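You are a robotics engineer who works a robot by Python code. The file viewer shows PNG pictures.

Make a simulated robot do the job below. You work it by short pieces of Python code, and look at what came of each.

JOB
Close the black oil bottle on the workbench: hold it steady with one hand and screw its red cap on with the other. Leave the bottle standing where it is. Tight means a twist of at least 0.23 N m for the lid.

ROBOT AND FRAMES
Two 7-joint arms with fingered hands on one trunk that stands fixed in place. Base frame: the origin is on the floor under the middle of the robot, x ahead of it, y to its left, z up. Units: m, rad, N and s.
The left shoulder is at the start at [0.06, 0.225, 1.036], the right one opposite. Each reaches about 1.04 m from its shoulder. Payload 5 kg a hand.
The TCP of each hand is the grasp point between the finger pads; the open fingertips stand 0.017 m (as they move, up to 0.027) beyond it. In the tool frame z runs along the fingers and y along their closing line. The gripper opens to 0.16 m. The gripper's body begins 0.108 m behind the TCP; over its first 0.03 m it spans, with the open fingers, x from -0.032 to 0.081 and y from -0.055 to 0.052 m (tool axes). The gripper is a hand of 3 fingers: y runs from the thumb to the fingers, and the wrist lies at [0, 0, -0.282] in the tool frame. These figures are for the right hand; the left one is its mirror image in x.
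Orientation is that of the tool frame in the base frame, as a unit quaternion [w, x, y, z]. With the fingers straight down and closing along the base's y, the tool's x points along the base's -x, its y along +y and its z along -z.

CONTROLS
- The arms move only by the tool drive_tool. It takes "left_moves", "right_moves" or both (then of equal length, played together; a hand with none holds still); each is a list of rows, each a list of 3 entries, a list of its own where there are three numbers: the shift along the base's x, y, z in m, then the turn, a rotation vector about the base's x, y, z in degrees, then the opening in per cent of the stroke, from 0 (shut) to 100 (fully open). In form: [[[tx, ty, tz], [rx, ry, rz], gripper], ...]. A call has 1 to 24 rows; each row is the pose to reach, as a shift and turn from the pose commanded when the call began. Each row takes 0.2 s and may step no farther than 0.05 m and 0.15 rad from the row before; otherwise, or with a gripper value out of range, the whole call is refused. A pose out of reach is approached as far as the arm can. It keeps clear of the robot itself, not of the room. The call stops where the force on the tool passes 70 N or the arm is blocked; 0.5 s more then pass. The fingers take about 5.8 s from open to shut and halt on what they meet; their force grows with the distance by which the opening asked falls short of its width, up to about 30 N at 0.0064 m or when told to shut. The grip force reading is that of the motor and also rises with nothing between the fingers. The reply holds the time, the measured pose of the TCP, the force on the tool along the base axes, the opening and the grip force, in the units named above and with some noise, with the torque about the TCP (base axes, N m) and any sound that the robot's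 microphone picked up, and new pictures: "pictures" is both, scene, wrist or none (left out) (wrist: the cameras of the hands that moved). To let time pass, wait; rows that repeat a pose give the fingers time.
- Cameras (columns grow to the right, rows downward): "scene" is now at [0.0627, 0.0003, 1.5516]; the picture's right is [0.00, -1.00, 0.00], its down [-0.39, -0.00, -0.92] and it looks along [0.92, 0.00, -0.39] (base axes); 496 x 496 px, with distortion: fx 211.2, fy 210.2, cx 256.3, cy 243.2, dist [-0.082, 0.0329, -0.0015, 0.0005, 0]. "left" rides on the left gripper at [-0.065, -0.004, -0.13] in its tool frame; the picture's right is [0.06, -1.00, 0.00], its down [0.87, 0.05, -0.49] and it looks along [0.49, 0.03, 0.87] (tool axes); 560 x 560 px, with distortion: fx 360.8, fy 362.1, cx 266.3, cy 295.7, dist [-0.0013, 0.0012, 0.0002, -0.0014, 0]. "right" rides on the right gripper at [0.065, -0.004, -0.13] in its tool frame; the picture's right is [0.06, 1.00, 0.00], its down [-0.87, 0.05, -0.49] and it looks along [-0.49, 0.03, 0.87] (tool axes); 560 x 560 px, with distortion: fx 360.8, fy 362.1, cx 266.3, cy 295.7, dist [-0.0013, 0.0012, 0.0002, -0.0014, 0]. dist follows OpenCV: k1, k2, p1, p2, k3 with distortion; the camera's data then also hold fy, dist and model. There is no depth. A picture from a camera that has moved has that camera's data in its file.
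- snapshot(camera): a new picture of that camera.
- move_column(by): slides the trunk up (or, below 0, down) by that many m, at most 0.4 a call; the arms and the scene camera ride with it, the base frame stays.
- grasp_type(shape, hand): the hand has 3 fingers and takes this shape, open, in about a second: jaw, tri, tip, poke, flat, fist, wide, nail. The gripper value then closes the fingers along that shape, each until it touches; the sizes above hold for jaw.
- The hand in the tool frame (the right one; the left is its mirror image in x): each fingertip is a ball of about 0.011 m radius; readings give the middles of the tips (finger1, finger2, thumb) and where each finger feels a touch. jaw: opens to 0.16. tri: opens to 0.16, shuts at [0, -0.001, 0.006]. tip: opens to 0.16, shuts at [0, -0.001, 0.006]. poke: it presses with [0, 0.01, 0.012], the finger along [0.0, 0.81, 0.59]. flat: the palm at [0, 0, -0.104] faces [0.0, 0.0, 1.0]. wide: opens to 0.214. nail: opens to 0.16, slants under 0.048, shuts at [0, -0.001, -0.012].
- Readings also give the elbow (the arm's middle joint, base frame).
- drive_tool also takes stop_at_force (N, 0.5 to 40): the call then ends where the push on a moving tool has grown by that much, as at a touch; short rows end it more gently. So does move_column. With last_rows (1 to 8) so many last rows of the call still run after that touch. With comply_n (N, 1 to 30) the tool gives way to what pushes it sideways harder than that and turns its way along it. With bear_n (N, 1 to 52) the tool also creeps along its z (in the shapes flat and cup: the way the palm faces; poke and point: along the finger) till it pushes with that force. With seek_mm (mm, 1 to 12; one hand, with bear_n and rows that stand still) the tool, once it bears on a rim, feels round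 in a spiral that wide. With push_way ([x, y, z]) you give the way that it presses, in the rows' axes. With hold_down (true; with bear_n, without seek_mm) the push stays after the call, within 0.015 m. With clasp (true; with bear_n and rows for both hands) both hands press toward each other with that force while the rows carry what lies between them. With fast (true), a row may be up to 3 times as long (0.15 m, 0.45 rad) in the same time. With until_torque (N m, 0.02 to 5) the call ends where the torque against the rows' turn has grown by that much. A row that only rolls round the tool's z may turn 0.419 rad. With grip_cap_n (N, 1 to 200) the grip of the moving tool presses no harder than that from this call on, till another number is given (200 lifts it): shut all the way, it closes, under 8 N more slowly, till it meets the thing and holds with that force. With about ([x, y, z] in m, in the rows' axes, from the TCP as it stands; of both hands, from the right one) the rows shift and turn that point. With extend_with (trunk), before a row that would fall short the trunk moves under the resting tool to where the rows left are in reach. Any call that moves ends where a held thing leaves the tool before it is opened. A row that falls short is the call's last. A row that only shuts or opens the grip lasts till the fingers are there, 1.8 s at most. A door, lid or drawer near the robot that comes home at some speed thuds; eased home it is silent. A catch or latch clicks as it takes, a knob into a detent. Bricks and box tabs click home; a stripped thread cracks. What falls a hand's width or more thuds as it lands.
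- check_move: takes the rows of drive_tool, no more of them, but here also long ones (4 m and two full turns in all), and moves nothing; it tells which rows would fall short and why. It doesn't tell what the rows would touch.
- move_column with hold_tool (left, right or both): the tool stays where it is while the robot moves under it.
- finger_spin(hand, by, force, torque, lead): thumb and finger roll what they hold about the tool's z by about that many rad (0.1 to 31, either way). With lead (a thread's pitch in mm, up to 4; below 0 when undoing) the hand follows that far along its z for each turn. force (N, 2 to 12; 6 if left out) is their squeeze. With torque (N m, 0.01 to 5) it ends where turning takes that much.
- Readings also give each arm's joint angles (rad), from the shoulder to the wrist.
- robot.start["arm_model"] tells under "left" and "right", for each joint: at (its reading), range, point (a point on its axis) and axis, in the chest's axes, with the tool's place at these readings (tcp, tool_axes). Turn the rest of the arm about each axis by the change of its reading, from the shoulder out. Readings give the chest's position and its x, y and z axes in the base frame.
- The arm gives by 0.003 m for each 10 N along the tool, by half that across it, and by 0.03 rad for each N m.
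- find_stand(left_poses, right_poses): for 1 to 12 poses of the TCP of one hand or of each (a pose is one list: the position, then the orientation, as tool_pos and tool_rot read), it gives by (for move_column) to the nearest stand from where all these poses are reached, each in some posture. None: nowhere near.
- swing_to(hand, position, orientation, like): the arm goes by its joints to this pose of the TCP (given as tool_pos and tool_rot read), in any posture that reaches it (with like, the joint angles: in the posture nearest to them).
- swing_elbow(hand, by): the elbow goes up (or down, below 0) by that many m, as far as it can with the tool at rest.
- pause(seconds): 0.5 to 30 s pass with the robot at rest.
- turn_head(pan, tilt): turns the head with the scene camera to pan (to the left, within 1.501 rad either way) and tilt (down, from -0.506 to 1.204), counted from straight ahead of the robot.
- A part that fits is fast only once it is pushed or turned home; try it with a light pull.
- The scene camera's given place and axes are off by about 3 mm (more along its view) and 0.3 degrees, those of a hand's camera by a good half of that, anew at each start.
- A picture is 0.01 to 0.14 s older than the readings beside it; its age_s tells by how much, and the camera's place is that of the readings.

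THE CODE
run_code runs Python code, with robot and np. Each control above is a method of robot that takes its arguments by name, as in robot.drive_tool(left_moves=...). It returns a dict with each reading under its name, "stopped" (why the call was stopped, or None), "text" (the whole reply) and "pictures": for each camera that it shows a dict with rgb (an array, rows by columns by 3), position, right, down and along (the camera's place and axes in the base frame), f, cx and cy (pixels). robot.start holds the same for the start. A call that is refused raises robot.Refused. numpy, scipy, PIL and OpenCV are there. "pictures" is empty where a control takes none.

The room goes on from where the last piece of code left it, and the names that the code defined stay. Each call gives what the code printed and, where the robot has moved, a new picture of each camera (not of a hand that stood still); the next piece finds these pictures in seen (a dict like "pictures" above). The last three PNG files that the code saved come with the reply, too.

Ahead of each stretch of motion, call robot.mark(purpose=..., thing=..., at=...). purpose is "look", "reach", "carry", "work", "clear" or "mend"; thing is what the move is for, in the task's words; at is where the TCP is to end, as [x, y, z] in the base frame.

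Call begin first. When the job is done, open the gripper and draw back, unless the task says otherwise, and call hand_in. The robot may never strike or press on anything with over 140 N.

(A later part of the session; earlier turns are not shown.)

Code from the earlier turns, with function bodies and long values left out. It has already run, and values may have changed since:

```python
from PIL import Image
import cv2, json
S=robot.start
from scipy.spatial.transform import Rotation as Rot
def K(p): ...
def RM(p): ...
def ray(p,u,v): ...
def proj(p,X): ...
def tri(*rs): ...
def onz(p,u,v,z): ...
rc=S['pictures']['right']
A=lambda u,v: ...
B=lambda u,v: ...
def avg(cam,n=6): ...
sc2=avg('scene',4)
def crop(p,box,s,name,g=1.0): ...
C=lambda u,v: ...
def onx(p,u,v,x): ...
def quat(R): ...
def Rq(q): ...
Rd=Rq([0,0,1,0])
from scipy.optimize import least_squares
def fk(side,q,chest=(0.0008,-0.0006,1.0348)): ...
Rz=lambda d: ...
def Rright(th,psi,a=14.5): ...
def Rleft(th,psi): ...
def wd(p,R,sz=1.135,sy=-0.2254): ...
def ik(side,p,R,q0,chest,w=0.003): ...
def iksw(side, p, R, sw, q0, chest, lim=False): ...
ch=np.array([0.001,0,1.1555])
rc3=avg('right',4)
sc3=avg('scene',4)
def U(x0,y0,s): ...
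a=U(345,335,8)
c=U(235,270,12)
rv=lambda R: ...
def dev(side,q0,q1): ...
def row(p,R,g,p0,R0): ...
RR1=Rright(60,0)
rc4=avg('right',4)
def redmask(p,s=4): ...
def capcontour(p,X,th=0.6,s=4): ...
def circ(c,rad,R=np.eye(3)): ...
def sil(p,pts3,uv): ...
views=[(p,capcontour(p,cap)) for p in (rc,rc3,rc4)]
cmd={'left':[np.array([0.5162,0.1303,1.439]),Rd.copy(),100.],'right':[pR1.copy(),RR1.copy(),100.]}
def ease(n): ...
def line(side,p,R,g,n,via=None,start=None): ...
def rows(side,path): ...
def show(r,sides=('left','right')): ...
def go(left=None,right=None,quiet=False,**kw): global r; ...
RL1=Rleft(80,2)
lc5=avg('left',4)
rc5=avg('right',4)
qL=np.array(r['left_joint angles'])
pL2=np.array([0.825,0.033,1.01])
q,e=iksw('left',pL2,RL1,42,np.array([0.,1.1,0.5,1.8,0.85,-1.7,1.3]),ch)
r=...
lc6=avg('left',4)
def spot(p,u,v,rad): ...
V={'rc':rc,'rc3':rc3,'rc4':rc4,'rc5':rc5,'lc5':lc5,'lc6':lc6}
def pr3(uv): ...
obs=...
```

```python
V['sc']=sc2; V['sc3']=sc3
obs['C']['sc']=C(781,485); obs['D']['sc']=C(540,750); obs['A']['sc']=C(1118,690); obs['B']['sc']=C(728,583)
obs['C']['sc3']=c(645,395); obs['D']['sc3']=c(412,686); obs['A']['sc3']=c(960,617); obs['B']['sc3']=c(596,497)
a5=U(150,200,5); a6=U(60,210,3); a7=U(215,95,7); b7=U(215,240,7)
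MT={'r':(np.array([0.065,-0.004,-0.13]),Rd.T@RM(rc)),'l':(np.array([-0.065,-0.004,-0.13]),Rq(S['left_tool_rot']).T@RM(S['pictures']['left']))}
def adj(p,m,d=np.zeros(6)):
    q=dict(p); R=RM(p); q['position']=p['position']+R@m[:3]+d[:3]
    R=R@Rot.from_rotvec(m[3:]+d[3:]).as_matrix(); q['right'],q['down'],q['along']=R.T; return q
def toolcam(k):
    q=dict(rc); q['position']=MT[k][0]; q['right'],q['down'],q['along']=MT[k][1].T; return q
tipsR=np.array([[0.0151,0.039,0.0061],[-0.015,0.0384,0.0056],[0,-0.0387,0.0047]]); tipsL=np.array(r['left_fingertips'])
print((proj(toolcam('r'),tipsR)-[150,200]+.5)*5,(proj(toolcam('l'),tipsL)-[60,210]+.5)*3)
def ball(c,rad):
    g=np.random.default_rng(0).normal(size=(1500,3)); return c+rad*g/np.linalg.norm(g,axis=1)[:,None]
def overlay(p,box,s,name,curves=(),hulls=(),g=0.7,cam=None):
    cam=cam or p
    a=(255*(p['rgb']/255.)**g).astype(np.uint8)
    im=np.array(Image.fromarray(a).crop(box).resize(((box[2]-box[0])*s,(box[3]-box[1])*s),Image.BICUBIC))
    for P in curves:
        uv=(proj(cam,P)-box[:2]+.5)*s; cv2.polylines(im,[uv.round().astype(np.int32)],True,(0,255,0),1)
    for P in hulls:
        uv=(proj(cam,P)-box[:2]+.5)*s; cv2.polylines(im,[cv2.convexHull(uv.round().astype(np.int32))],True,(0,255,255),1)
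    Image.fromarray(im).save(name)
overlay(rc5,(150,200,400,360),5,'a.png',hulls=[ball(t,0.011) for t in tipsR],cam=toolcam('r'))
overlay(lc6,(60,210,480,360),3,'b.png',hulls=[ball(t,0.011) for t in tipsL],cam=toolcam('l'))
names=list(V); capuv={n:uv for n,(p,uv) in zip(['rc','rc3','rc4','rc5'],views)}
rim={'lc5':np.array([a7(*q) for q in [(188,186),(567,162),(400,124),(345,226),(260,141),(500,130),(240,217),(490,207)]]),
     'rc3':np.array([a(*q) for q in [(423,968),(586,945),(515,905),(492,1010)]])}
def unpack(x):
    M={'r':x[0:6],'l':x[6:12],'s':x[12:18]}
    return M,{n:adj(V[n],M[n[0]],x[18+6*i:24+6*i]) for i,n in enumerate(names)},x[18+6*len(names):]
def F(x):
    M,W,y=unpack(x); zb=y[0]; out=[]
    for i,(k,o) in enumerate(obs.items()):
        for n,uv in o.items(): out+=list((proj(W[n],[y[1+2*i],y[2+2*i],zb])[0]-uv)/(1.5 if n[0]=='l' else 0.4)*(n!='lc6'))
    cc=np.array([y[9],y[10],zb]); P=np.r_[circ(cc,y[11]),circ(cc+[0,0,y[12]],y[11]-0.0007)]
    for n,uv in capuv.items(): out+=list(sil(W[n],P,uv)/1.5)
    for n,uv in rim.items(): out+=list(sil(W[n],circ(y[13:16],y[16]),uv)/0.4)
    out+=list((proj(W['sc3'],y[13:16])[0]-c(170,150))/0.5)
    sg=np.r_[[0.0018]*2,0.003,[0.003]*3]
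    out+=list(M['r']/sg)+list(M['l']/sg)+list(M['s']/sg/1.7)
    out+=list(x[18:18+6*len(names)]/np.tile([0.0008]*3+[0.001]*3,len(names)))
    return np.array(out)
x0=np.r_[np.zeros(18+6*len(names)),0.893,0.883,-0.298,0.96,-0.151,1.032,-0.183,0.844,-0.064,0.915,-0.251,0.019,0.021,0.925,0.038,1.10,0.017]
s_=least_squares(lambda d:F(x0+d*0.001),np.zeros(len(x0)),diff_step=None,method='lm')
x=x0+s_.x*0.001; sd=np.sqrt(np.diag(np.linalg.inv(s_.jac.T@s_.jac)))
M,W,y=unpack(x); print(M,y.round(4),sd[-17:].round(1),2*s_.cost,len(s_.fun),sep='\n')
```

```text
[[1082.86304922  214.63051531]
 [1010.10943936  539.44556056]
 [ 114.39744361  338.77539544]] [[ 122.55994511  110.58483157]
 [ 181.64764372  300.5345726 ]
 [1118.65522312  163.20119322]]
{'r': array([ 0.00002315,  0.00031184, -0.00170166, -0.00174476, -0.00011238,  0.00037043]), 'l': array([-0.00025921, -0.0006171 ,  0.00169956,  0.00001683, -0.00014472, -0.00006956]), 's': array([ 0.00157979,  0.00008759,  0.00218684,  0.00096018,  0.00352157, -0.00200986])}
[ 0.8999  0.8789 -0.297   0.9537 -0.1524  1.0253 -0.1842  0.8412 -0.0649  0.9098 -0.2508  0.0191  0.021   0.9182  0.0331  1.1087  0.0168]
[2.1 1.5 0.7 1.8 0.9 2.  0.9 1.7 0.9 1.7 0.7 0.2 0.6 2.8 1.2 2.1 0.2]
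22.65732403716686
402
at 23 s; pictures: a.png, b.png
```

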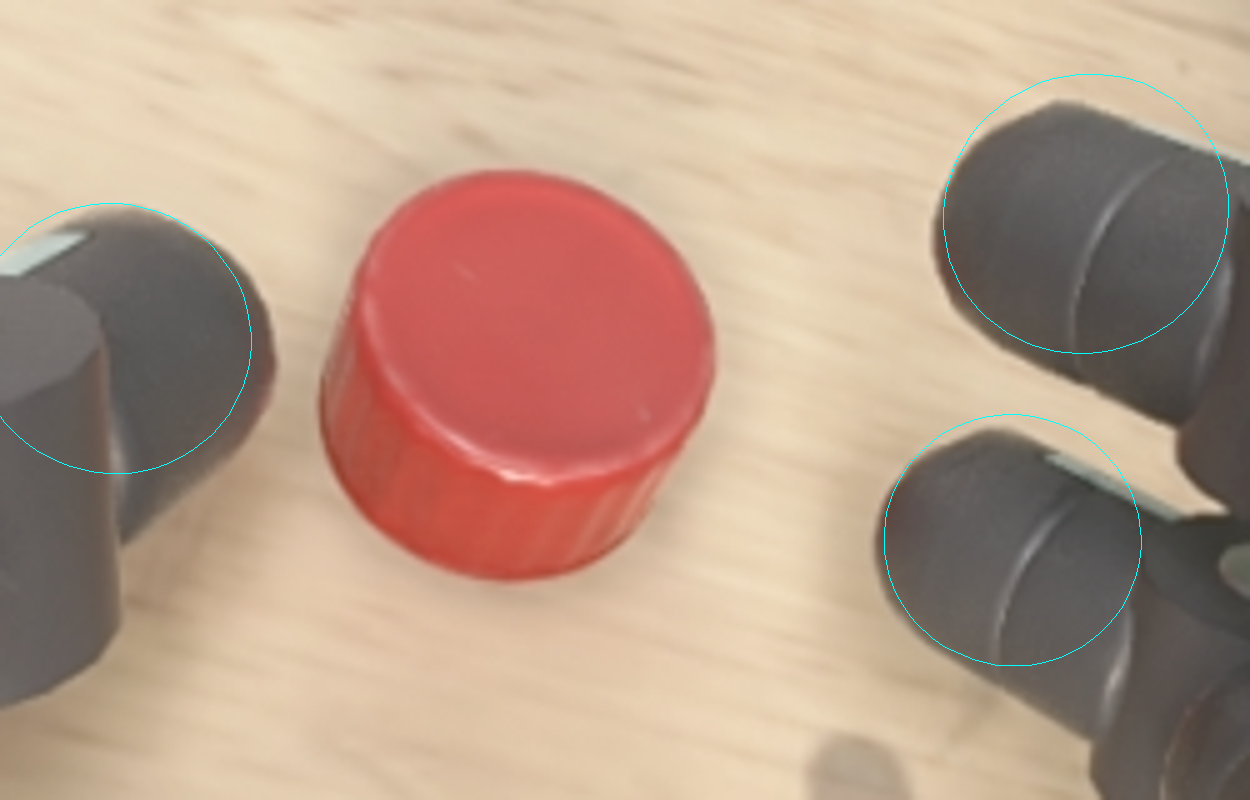

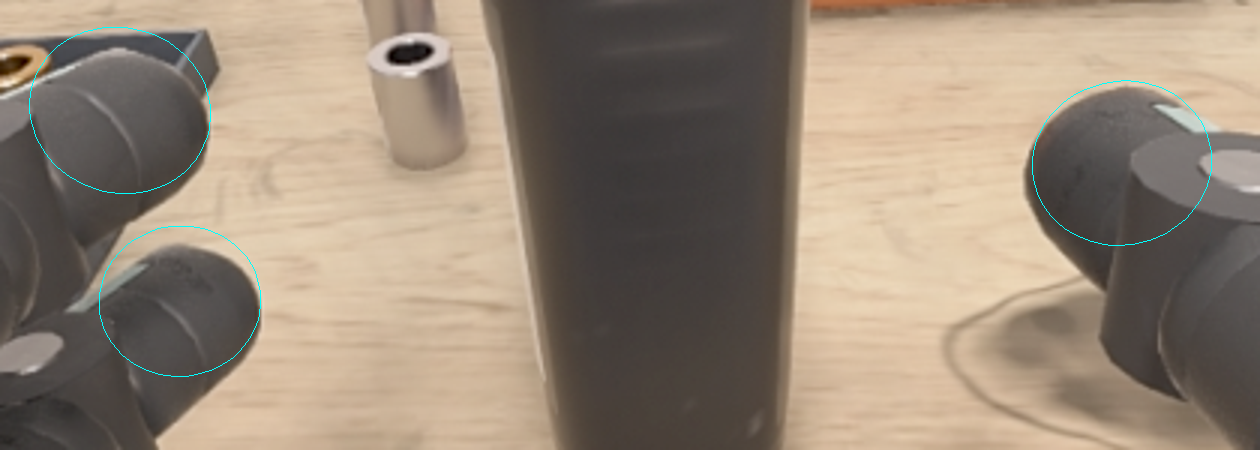

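```python
W['lc6']=adj(lc6,M['l'])
def sec(x,z,k=0):
    cx,cy,yaw,A_,B_,n=x
    t=np.linspace(0,2*np.pi,200,endpoint=False)
    P=np.c_[(A_-k)*np.sign(np.cos(t))*abs(np.cos(t))**(2/n),(B_-k)*np.sign(np.sin(t))*abs(np.sin(t))**(2/n),0*t]
    return P@Rz(yaw).T+[cx,cy,z]
so={'lc5':[b7(*q) for q in [(222,500),(255,750),(733,500),(718,750),(430,1090),(650,1055),(320,1050),(560,1080)]],
'lc6':[a6(510,200),a6(798,200),(285,376.5)],
'rc':[B(965,330),B(815,450),B(862,204),B(788,300)],
'rc3':[a(*q) for q in [(440,300),(175,510),(160,170),(140,330),(260,108)]]}
def body(x): return np.r_[sec(x,0.9,0.004),sec(x,0.906),sec(x,1.03)]
x0_=np.array([0.918,0.034,8,0.047,0.026,4]); sc_=np.array([.001,.001,1,.001,.001,.3])
s_=least_squares(lambda d:np.concatenate([sil(W[n],body(x0_+d*sc_),np.array(uv)) for n,uv in so.items()]),np.zeros(6))
xb=x0_+s_.x*sc_; print(xb.round(4),s_.fun.round(1))
overlay(rc3,(345,335,435,475),7,'a.png',curves=[sec(xb,0.906),sec(xb,1.03),circ(y[13:16],y[16])],cam=W['rc3'])
overlay(lc5,(215,95,345,410),4,'b.png',curves=[sec(xb,0.906),sec(xb,0.97),sec(xb,1.03),circ(y[13:16],y[16]),circ(y[13:16]-[0,0,0.018],y[16])],cam=W['lc5'])
```

```text
[0.9141 0.0331 7.136  0.0553 0.029  3.588 ] [-1.7 -1.8  1.4  0.8 -1.  -0.2 -0.3 -0.6  2.8 -1.2  1.8 -0.7  0.2 -0.9 -0.5  0.7  0.1 -0.5 -0.8 -0. ]
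at 23 s; pictures: a.png, b.png
```

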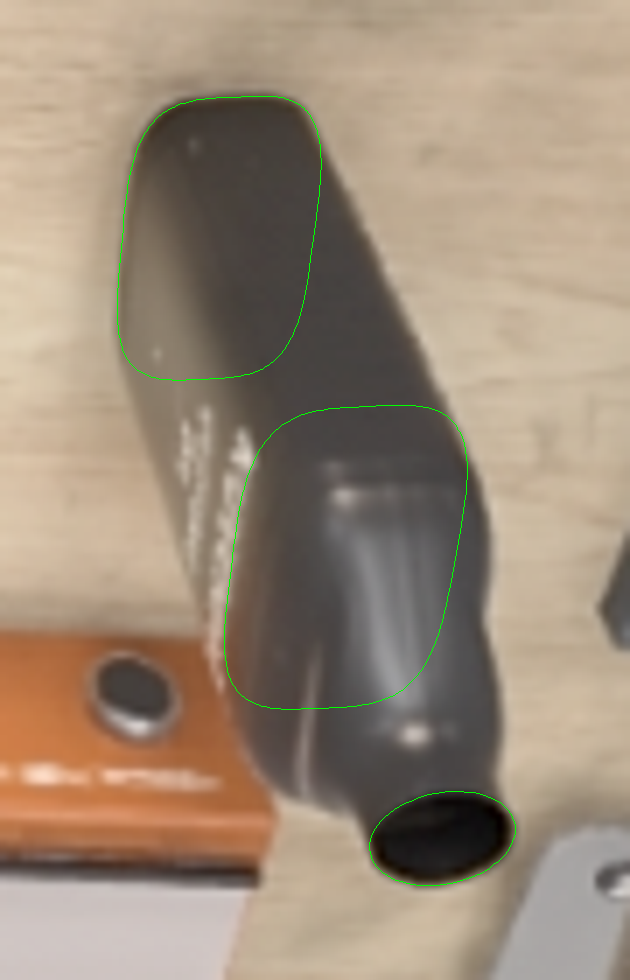

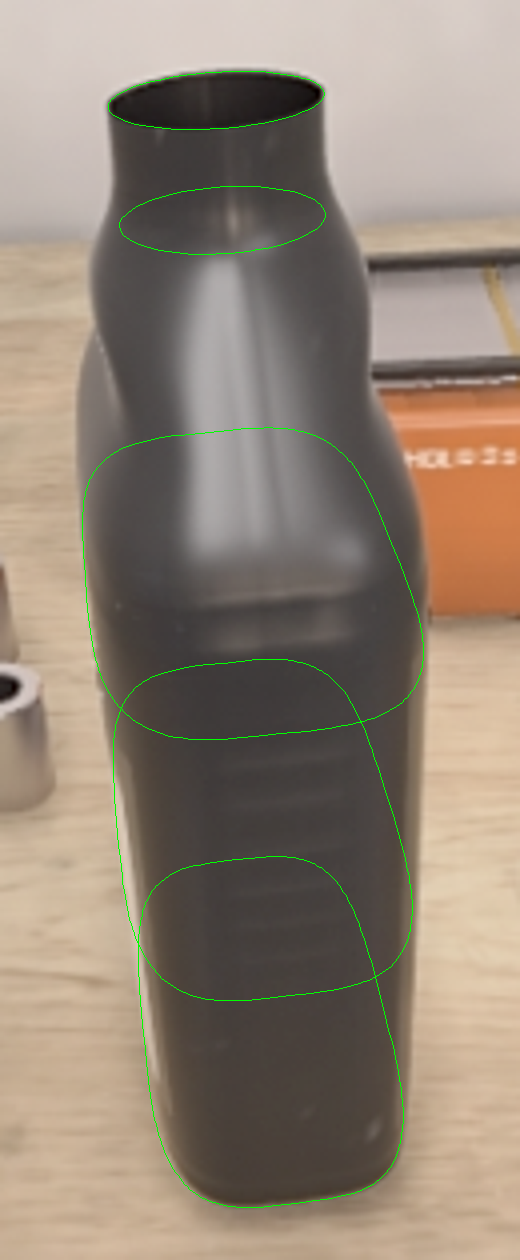

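```python
pc=np.array([-0.0075,0.0,0.005])
neck=np.array([0.917,0.033,1.109])
pL3=np.array([0.910,0.0322,0.982]); RL3=Rleft(85,7)
pR3=np.array([0.9098,-0.2508,0.9155])-RR1@pc
robot.mark(purpose='reach',thing='black oil bottle and its red cap',at=pL3.tolist())
go(left=line('left',pL3,RL3,46,10,via=[0.86,0.027,0.987]),right=line('right',pR3,RR1,31,10),stop_at_force=4);
```

```text
stopped: None
clock: 26.8
left_tool_pos: [0.9101, 0.0321, 0.9814]
left_tool_rot: [0.675, -0.045, 0.736, 0.039]
left_wrist_force: [0.5, -0.2, -1.0]
left_wrist_torque: [0.0, 0.01, 0.02]
left_grip_width: 0.0725
left_finger_force: 0.0
left_shape: jaw
left_fingertips: [[-0.0148, 0.0472, 0.0058], [0.015, 0.0467, 0.0051], [-0.0004, -0.0479, 0.0051]]
left_joint angles: [0.281, 1.583, 0.981, 1.382, 0.375, -1.484, 0.686]
left_elbow: [0.4525, 0.2913, 1.1032]
right_tool_pos: [0.909, -0.249, 0.9252]
right_tool_rot: [0.061, 0.858, 0.11, 0.498]
right_wrist_force: [-0.1, -0.5, -0.4]
right_wrist_torque: [-0.02, -0.01, 0.04]
right_grip_width: 0.0497
right_finger_force: 0.0
right_shape: jaw
right_fingertips: [[0.0145, 0.0358, 0.0072], [-0.0149, 0.0359, 0.0064], [-0.0003, -0.0375, 0.0052]]
right_joint angles: [0.469, 1.119, 0.621, 1.477, 0.674, -0.677, 0.178]
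right_elbow: [0.4049, -0.4163, 1.2419]
left joints allow a turn about the tool's z of: [5.934, -2.967]
right joints allow a turn about the tool's z of: [4.014, -6.283]
at 27 s; pictures: scene, right, left
```

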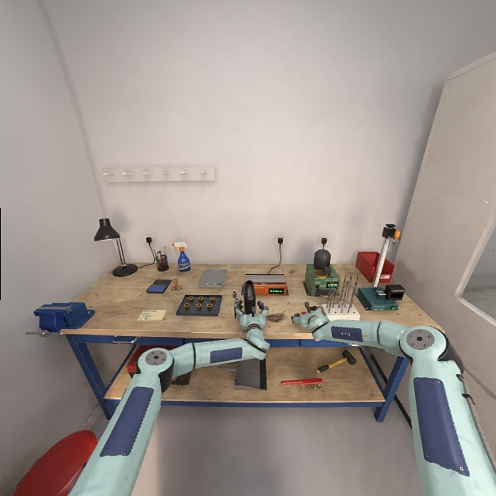

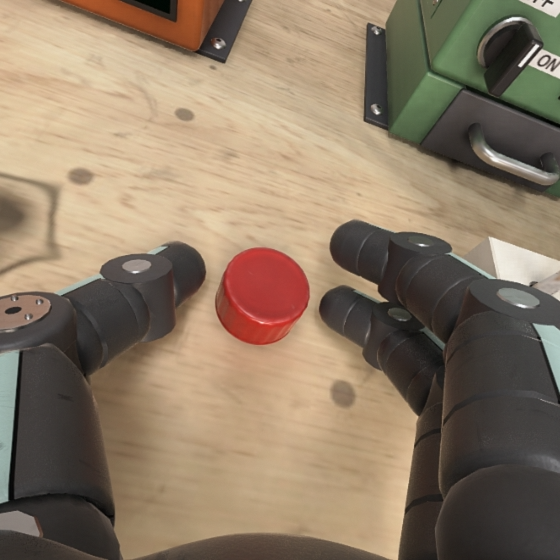

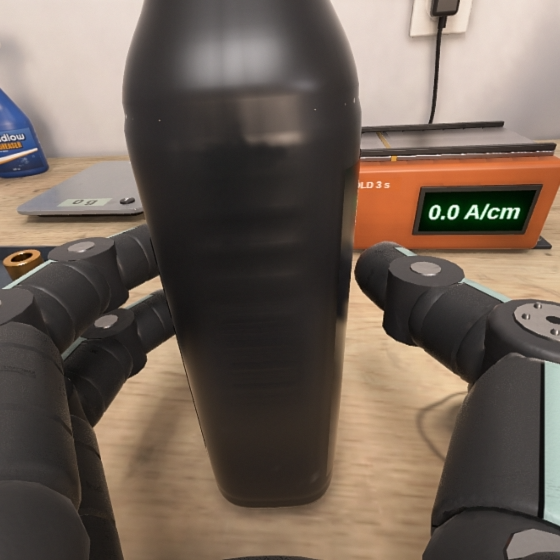

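```python
rc7=avg('right',3); lc7=avg('left',3)
TC=adj(toolcam('r'),M['r'])
Rp=Rright(60,0)   # tool -> level frame at psi 0
CR,CH=0.0191,0.021
def capP(c,R=np.eye(3)): return np.r_[circ(c-R[:,2]*CH/2,CR,R),circ(c+R[:,2]*CH/2,CR-0.0007,R)]
def capfit(p,tilt=False,name='a.png',Rp=Rp):
    q=dict(TC); q['rgb']=p['rgb']; uv=capcontour(q,pc)
    def P(d): return capP(d[:3]*0.001,Rot.from_rotvec([d[3],d[4],0],degrees=True).as_matrix())@Rp+pc
    s=least_squares(lambda d:np.r_[sil(TC,P(d),uv),d[3:]*(0.02 if tilt else 100)],np.zeros(5),loss='soft_l1')
    overlay(p,(170,210,370,370),6,name,curves=[P(s.x)[:72],P(s.x)[72:]],cam=TC)
    print('cap middle from pinch point, mm / tilt deg',s.x.round(2),'rms',s.fun.std().round(2)); return s.x
capfit(rc7,True); capfit(rc7)
L7=adj(lc7,M['l'])
overlay(lc7,(100,60,420,520),3,'b.png',hulls=[body(xb)],curves=[sec(xb,0.98)],cam=L7)
```

```text
cap middle from pinch point, mm / tilt deg [-0.78 -0.18 -6.66 -2.46 -4.19] rms 1.08
cap middle from pinch point, mm / tilt deg [-0.27 -0.3  -7.11 -0.   -0.  ] rms 1.23
at 27 s; pictures: a.png, b.png
```

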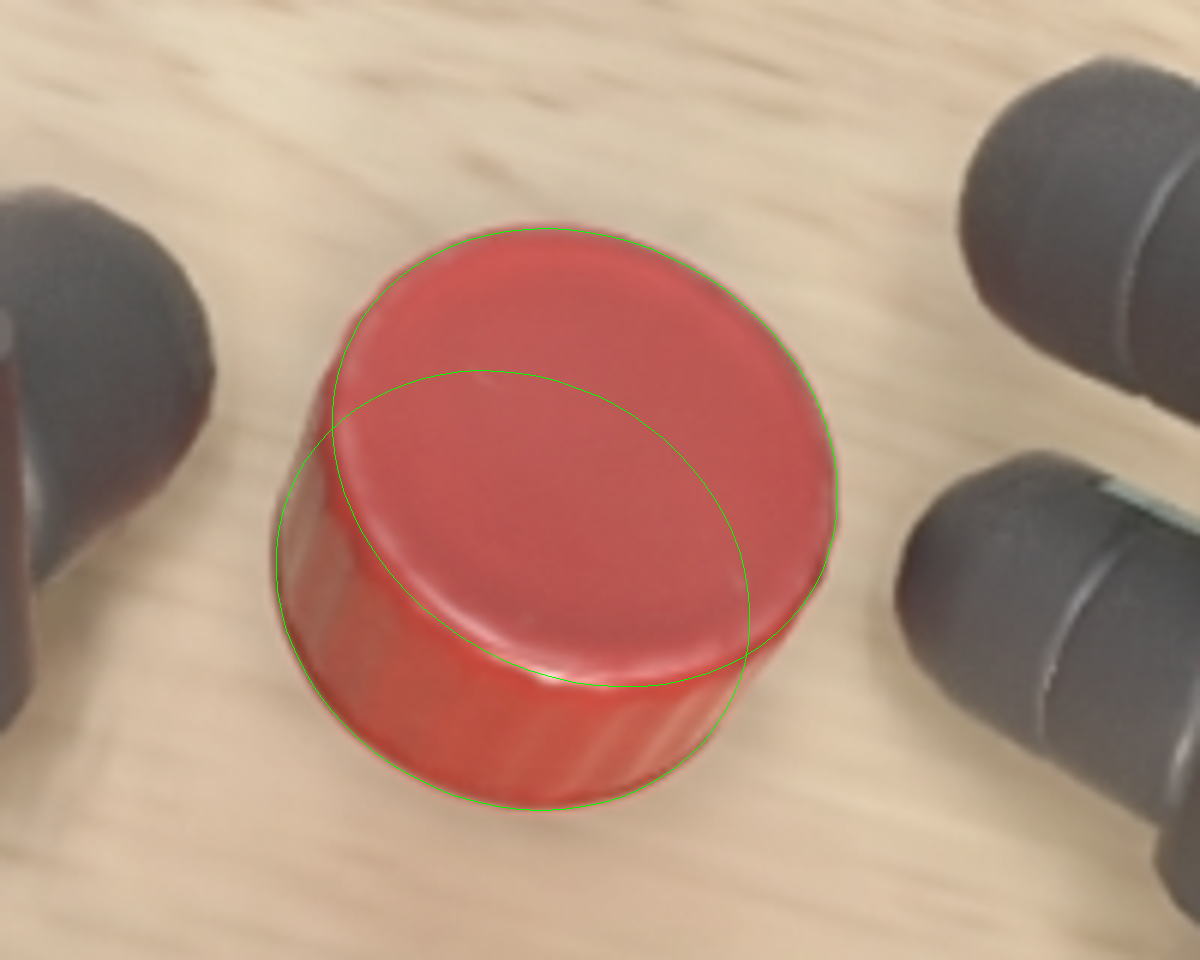

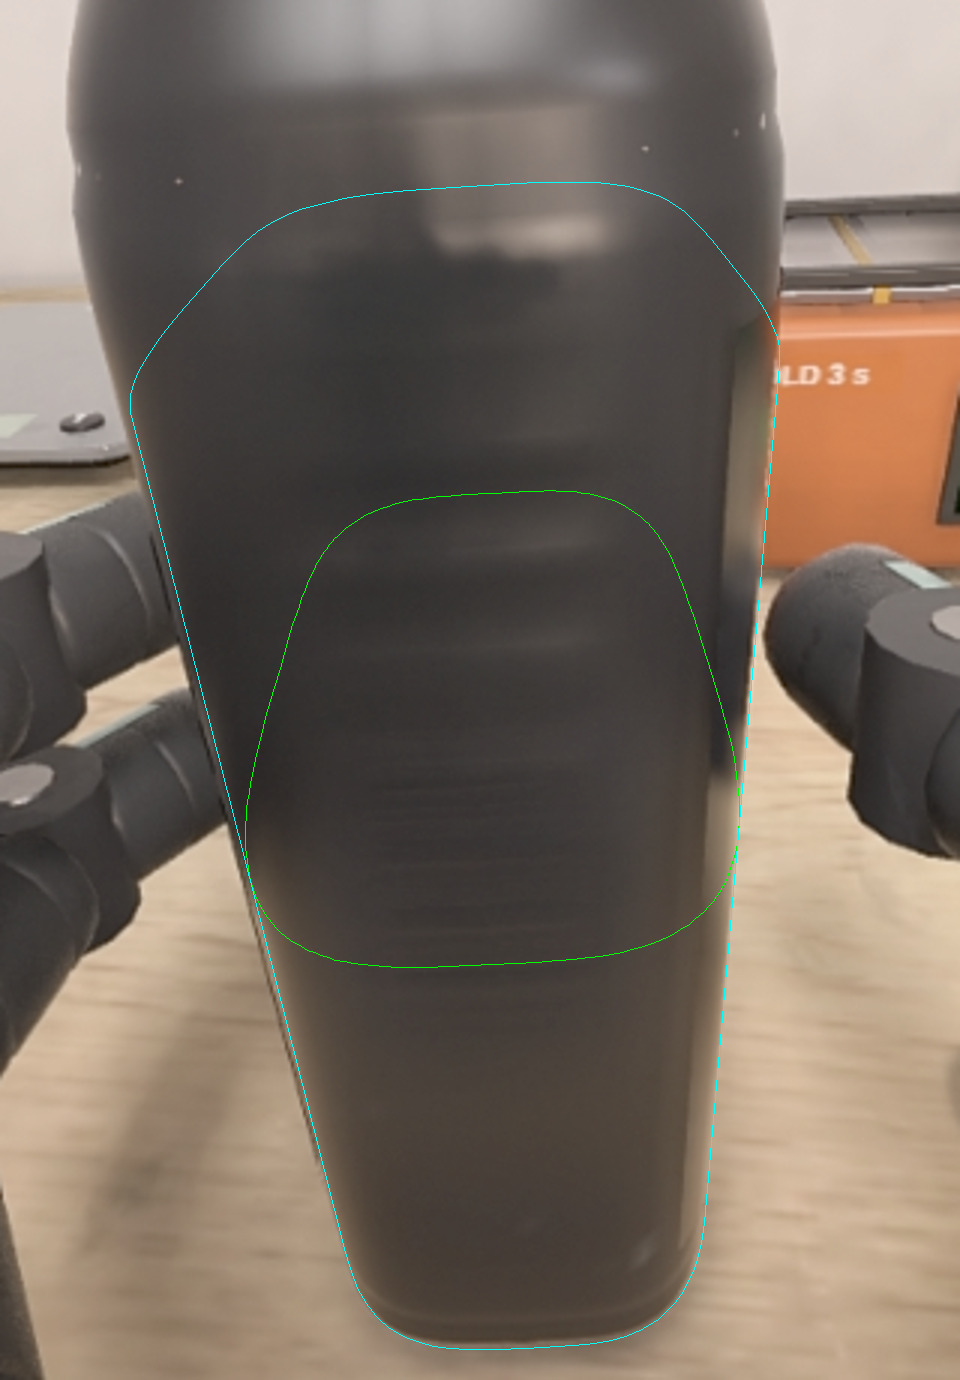

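```python
robot.mark(purpose='reach',thing='black oil bottle',at=pL3.tolist())
go(left=[[pL3,RL3,36],[pL3,RL3,25],[pL3,RL3,25]],grip_cap_n=25)
pR4=pR3+[0,0,-0.0025]
robot.mark(purpose='reach',thing='red cap',at=pR4.tolist())
go(right=[[pR4,RR1,28]],stop_at_force=3,quiet=True); print(r['stopped'])
p_,R_,_=cmd['right']
go(right=[[p_,R_,18],[p_,R_,18],[p_,R_,18]],grip_cap_n=14);
```

```text
stopped: None
clock: 28.8
left_tool_pos: [0.9106, 0.0326, 0.9812]
left_tool_rot: [0.674, -0.046, 0.736, 0.04]
left_wrist_force: [1.8, 1.5, 0.1]
left_mean force: [0.29, 0.78, 0.01]
left_wrist_torque: [0.03, 0.05, 0.03]
left_grip_width: 0.052
left_finger_force: 25.1
left_shape: jaw
left_fingertips: [[-0.0148, 0.0381, 0.0064], [0.0154, 0.038, 0.0062], [0.0003, -0.035, 0.0038]]
left_touch: [[-0.0148, 0.0305, 0.006], [0.0145, 0.0299, 0.0058], [0.0007, -0.0265, 0.0041]]
left_joint angles: [0.281, 1.583, 0.981, 1.381, 0.375, -1.484, 0.686]
left_elbow: [0.4525, 0.2913, 1.1032]
left joints allow a turn about the tool's z of: [5.934, -2.967]
stopped in row 1 (right hand): the force on the tool changed by as much as was asked; the commanded pose now lies on the row's line, as far along as the tool got
stopped: None
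clock: 31.5
right_tool_pos: [0.9093, -0.2483, 0.9231]
right_tool_rot: [0.063, 0.858, 0.11, 0.498]
right_wrist_force: [-0.2, 0.7, 0.0]
right_mean force: [-0.16, -0.08, 0.21]
right_wrist_torque: [0.02, -0.05, -0.03]
right_grip_width: 0.0296
right_finger_force: 4.7
right_shape: jaw
right_fingertips: [[0.0145, 0.018, 0.004], [-0.0144, 0.0303, 0.0072], [0.0004, -0.0249, 0.0055]]
right_touch: [-, [-0.0127, 0.0221, 0.0063], [-0.0018, -0.0158, 0.0062]]
right_joint angles: [0.469, 1.122, 0.621, 1.475, 0.67, -0.675, 0.18]
right_elbow: [0.4037, -0.4155, 1.2396]
right joints allow a turn about the tool's z of: [4.014, -6.283]
at 32 s; pictures: scene, right, left
```

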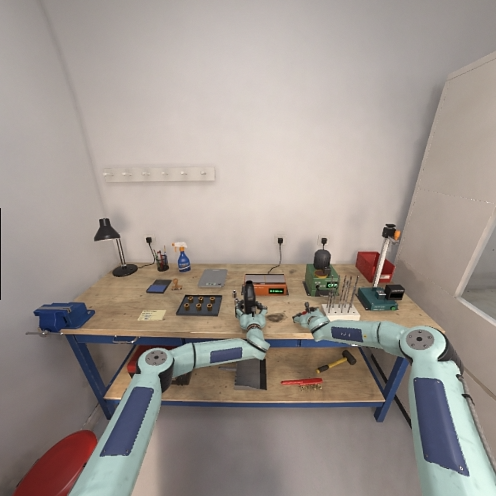

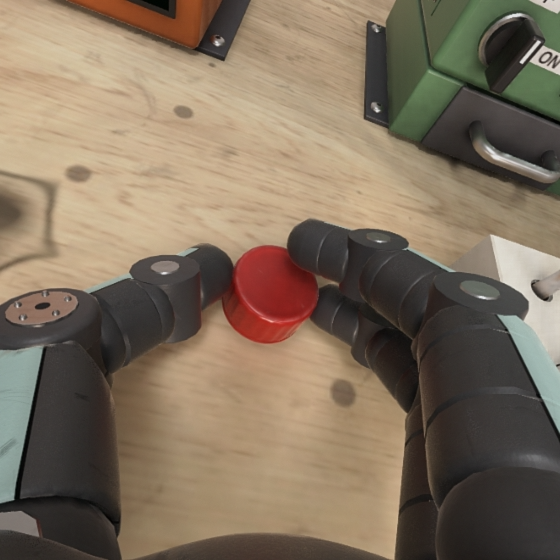

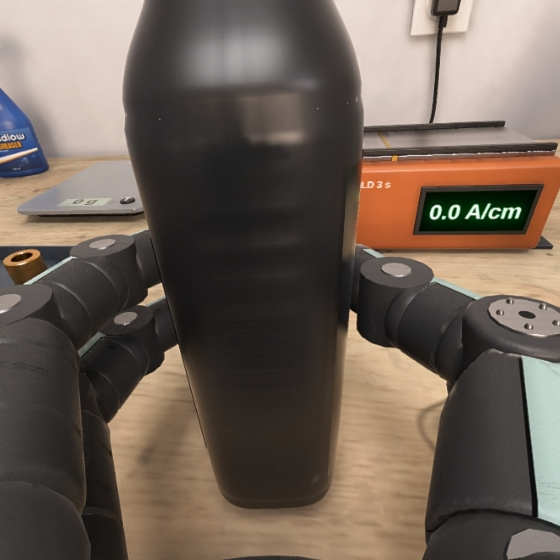

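```python
go(right=[[p_,R_,12],[p_,R_,12]],grip_cap_n=14)
rc8=avg('right',3); crop(rc8,(170,210,370,370),6,'a.png',0.7)
```

```text
stopped: None
clock: 32.3
right_tool_pos: [0.9093, -0.2483, 0.9231]
right_tool_rot: [0.063, 0.858, 0.11, 0.498]
right_wrist_force: [0.1, -0.2, -0.4]
right_mean force: [0.17, 0.2, 0.31]
right_wrist_torque: [0.04, 0.0, -0.03]
right_grip_width: 0.0282
right_finger_force: 14.0
right_shape: jaw
right_fingertips: [[0.0149, 0.0152, 0.003], [-0.0144, 0.0303, 0.0072], [-0.0002, -0.0258, 0.0037]]
right_touch: [-, [-0.0129, 0.0222, 0.0063], [-0.0021, -0.0163, 0.0063]]
right_joint angles: [0.469, 1.122, 0.621, 1.475, 0.67, -0.675, 0.18]
right_elbow: [0.4037, -0.4155, 1.2396]
right joints allow a turn about the tool's z of: [4.014, -6.283]
at 32 s; pictures: scene, a.png
```

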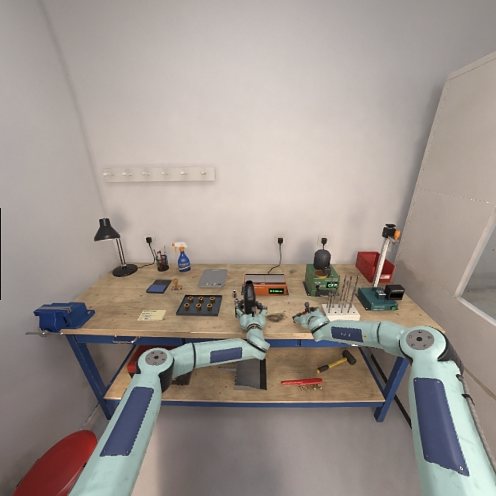

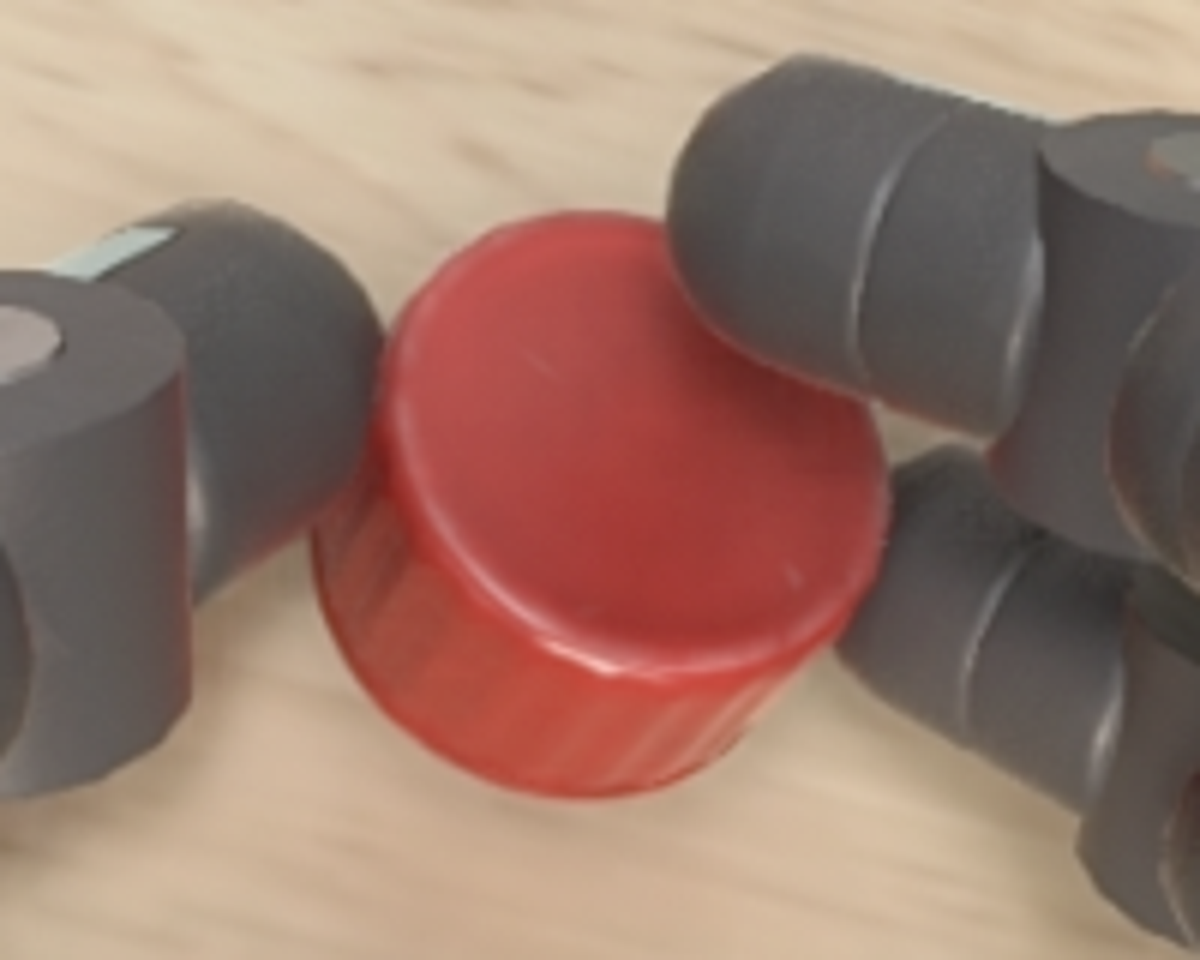

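```python
a8=U(170,210,6)
def capfit2(p,keep,name='a.png',tilt=False):
    q=dict(TC); q['rgb']=p['rgb']; uv=capcontour(q,pc); uv=uv[keep((uv-[170,210]+.5)*6)]
    def P(d): return capP(d[:3]*0.001,Rot.from_rotvec([d[3],d[4],0],degrees=True).as_matrix())@Rp+pc
    s=least_squares(lambda d:np.r_[sil(TC,P(d),uv),d[3:]*(0.02 if tilt else 100)],np.zeros(5),loss='cauchy',f_scale=0.5)
    overlay(p,(170,210,370,370),6,name,curves=[P(s.x)[:72],P(s.x)[72:]],cam=TC)
    print('cap',s.x.round(2)); return s.x
keep=lambda w:((w[:,1]<300)&(w[:,0]<650))|((w[:,1]>440)&(w[:,0]>700))|(w[:,1]>560)
d8=capfit2(rc8,keep); capfit2(rc8,keep,tilt=True)
cc=pc+(d8[:3]*0.001)@Rp   # cap middle in tool frame
print(cc)
def pose(capmid,psi,g,th=60): R=Rright(th,psi); return [np.array(capmid)-R@cc,R,g]
PS=54
u=np.array([np.cos(np.radians(PS)),np.sin(np.radians(PS)),0])
hov=pose(neck-0.058*u+[0,0,0.013+CH/2],PS,12)
path=line('right',*hov,16,via=[0.90,-0.25,1.17])
seq=path[3::4]+[pose(neck+[0,0,0.02],PS,12)]+[pose(neck+[0,0,-0.005],s,12) for s in [54,45,35,25,15,5,-5,-15,-22,0,20,40,58]]
t=robot.check_move(right_moves=rows('right',seq))['text']; print(t)
print([round(wd(p,R,1.1555),3) for p,R,g in seq])
```

```text
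cap [-0.05 -2.94 -4.21  0.   -0.  ]
cap [-0.29 -3.07 -3.65  6.34  2.1 ]
[-0.01178584  0.00192467  0.00706273]
every row is in reach
right fingertips at the last pose, as now bent (base frame): [[0.927, 0.038, 1.131], [0.941, 0.018, 1.107], [0.891, 0.047, 1.109]]
[np.float64(0.608), np.float64(0.63), np.float64(0.663), np.float64(0.687), np.float64(0.723), np.float64(0.719), np.float64(0.693), np.float64(0.672), np.float64(0.66), np.float64(0.658), np.float64(0.666), np.float64(0.683), np.float64(0.709), np.float64(0.731), np.float64(0.674), np.float64(0.658), np.float64(0.682), np.float64(0.732)]
at 32 s; pictures: scene, a.png
```

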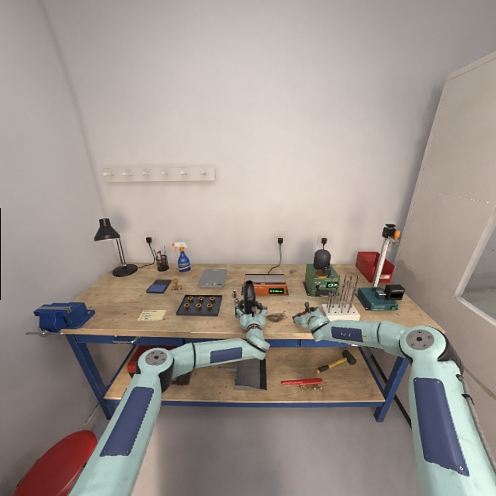

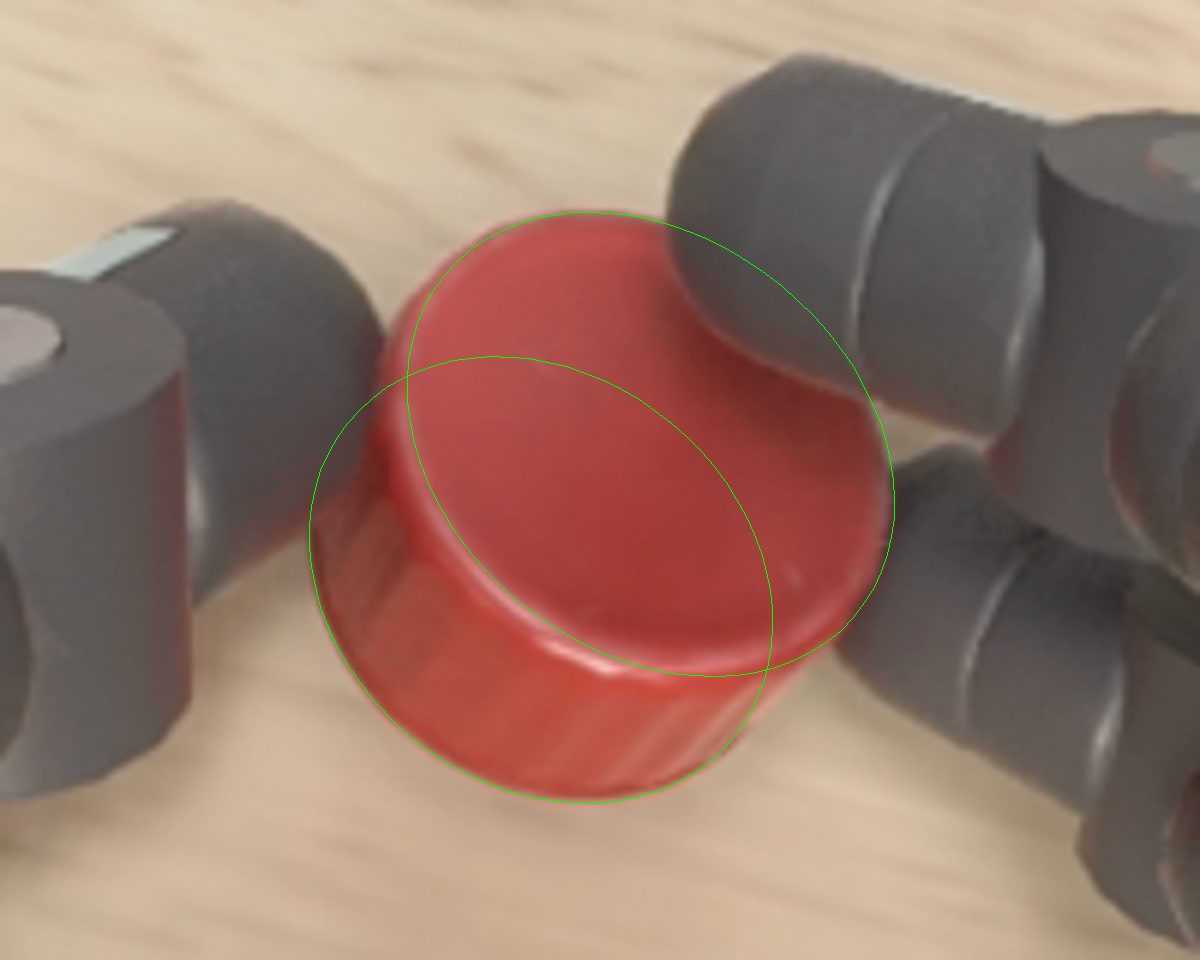

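```python
robot.mark(purpose='carry',thing='red cap',at=pose(neck,PS,12)[0].tolist())
go(right=path)
rc9=avg('right',4); crop(rc9,(170,210,370,370),6,'a.png',0.7); crop(rc9,(190,90,390,270),6,'b.png',0.45)
```

```text
stopped: stopped in row 7 (right hand): the held thing left the tool; the commanded pose is now the measured one
clock: 34.0
right_tool_pos: [0.8982, -0.2142, 1.0719]
right_tool_rot: [-0.025, 0.826, 0.261, 0.498]
right_wrist_force: [-1.2, 0.3, -0.1]
right_wrist_torque: [-0.06, 0.0, -0.06]
right_grip_width: 0.019
right_finger_force: 0.0
right_shape: jaw
right_fingertips: [[0.015, 0.0189, 0.0067], [-0.015, 0.0189, 0.0067], [0.0006, -0.0204, 0.0039]]
right_joint angles: [0.311, 0.796, 0.368, 1.45, 0.737, -0.007, -0.138]
right_elbow: [0.3626, -0.3878, 1.3659]
right joints allow a turn about the tool's z of: [5.236, -6.283]
stopped in row 7 (right hand): the held thing left the tool; the commanded pose is now the measured one
at 34 s; pictures: scene, right, a.png, b.png
```

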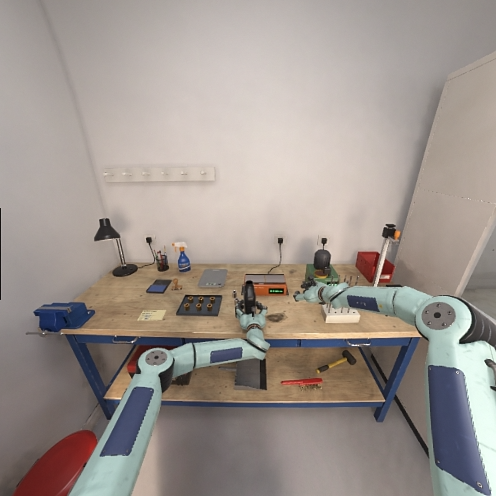

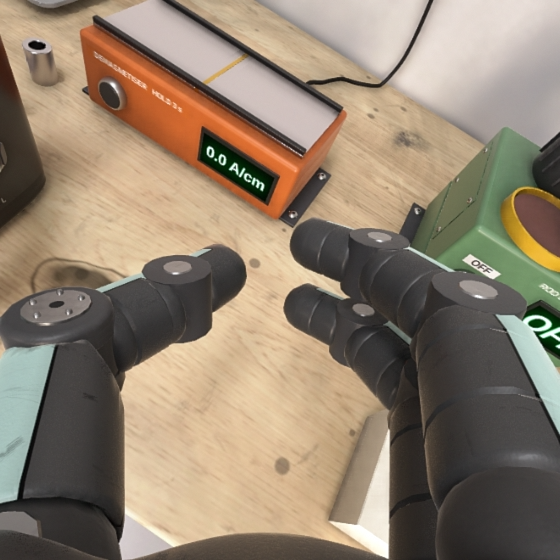

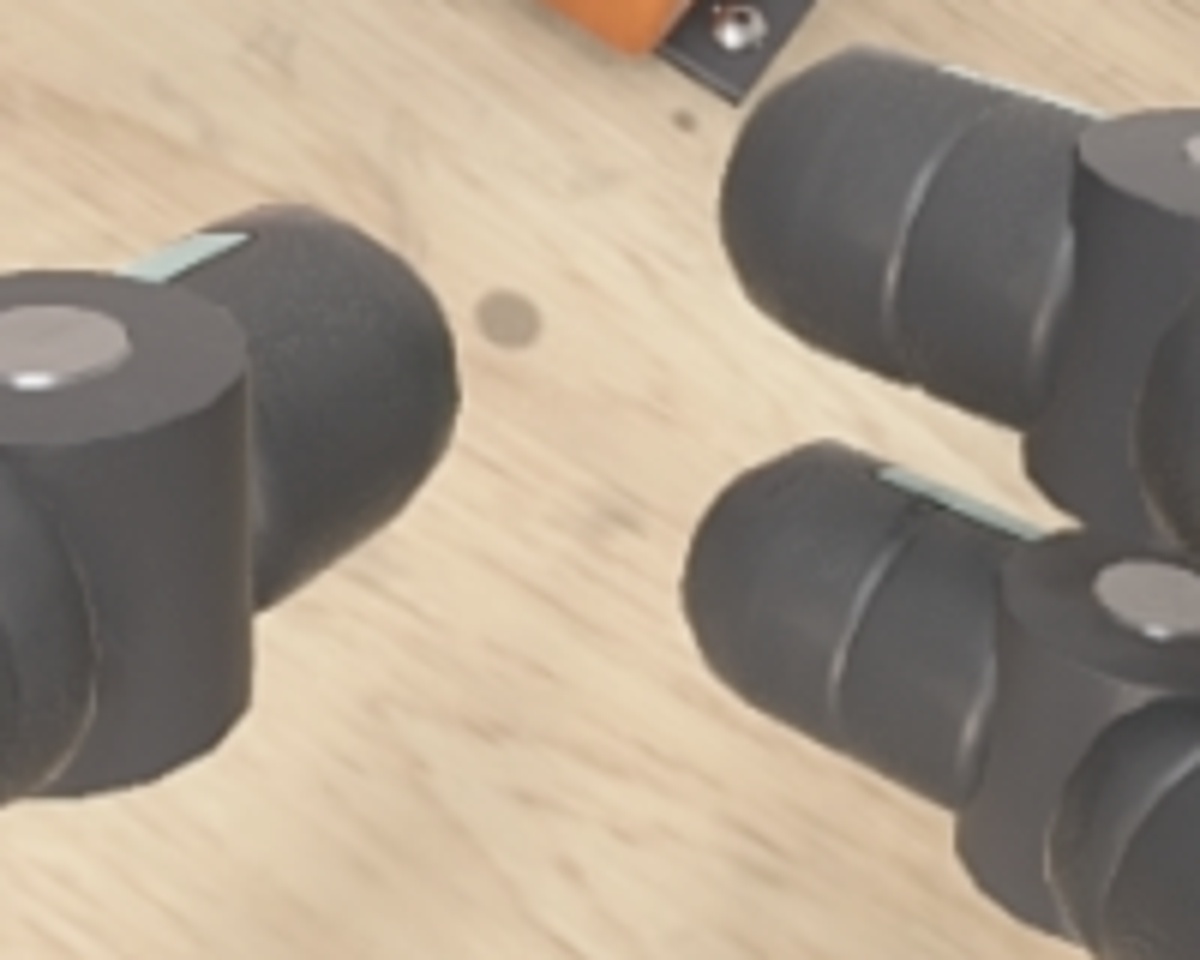

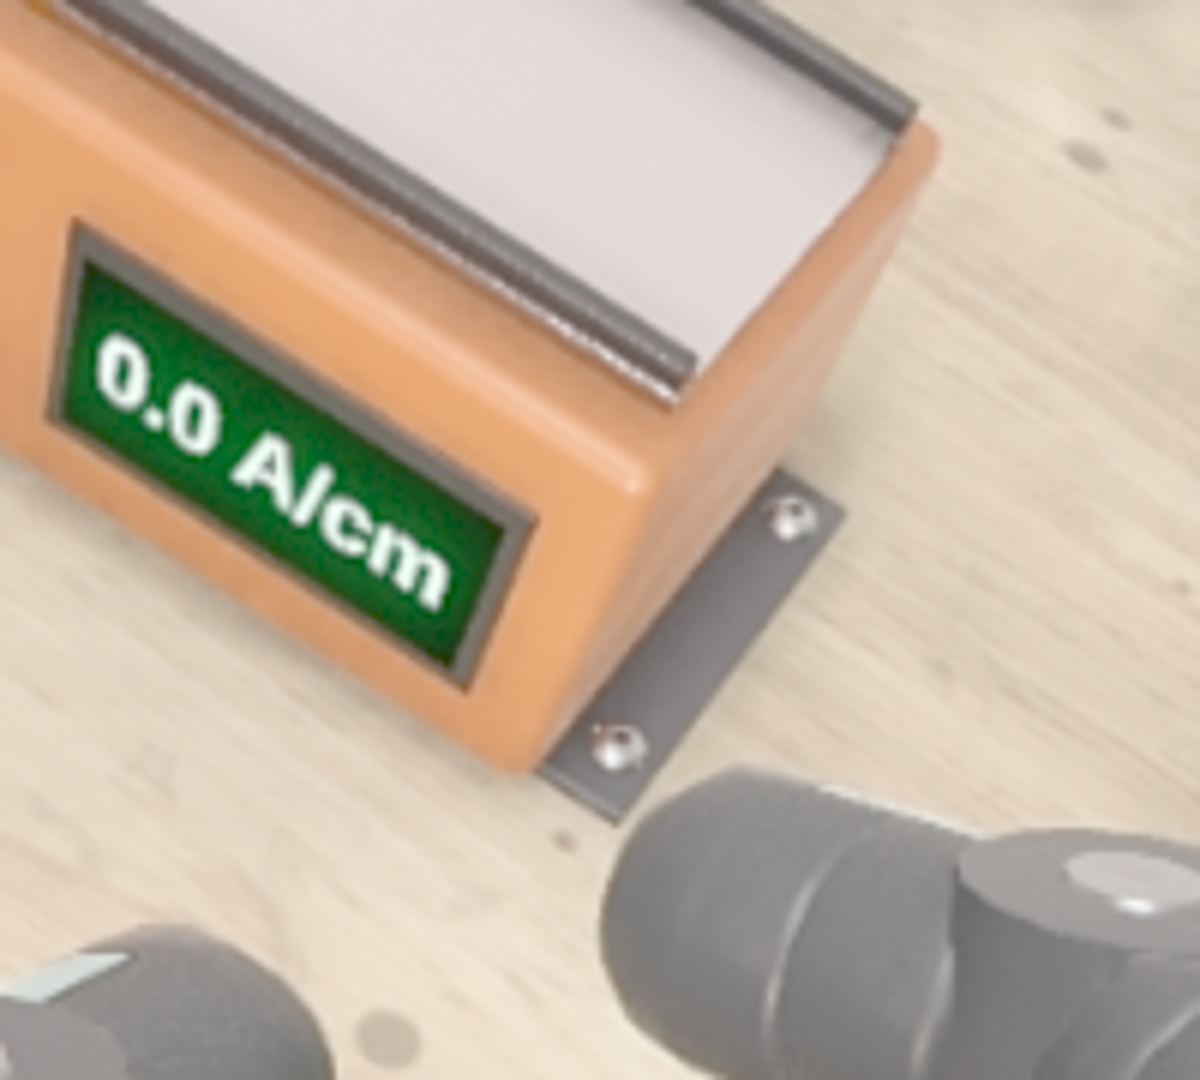

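```python
sc10=avg('scene',6); lc10=avg('left',2); rc10=avg('right',2)
print(robot.snapshot(camera='scene')['text'])
crop(sc10,(130,240,460,496),4,'a.png',0.8)
Image.fromarray(np.hstack([lc10['rgb'],rc10['rgb']])).save('b.png')
crop(sc3,(130,240,460,496),4,'c.png',0.8)
```

```text
taken
at 34 s; pictures: a.png, b.png, c.png
```

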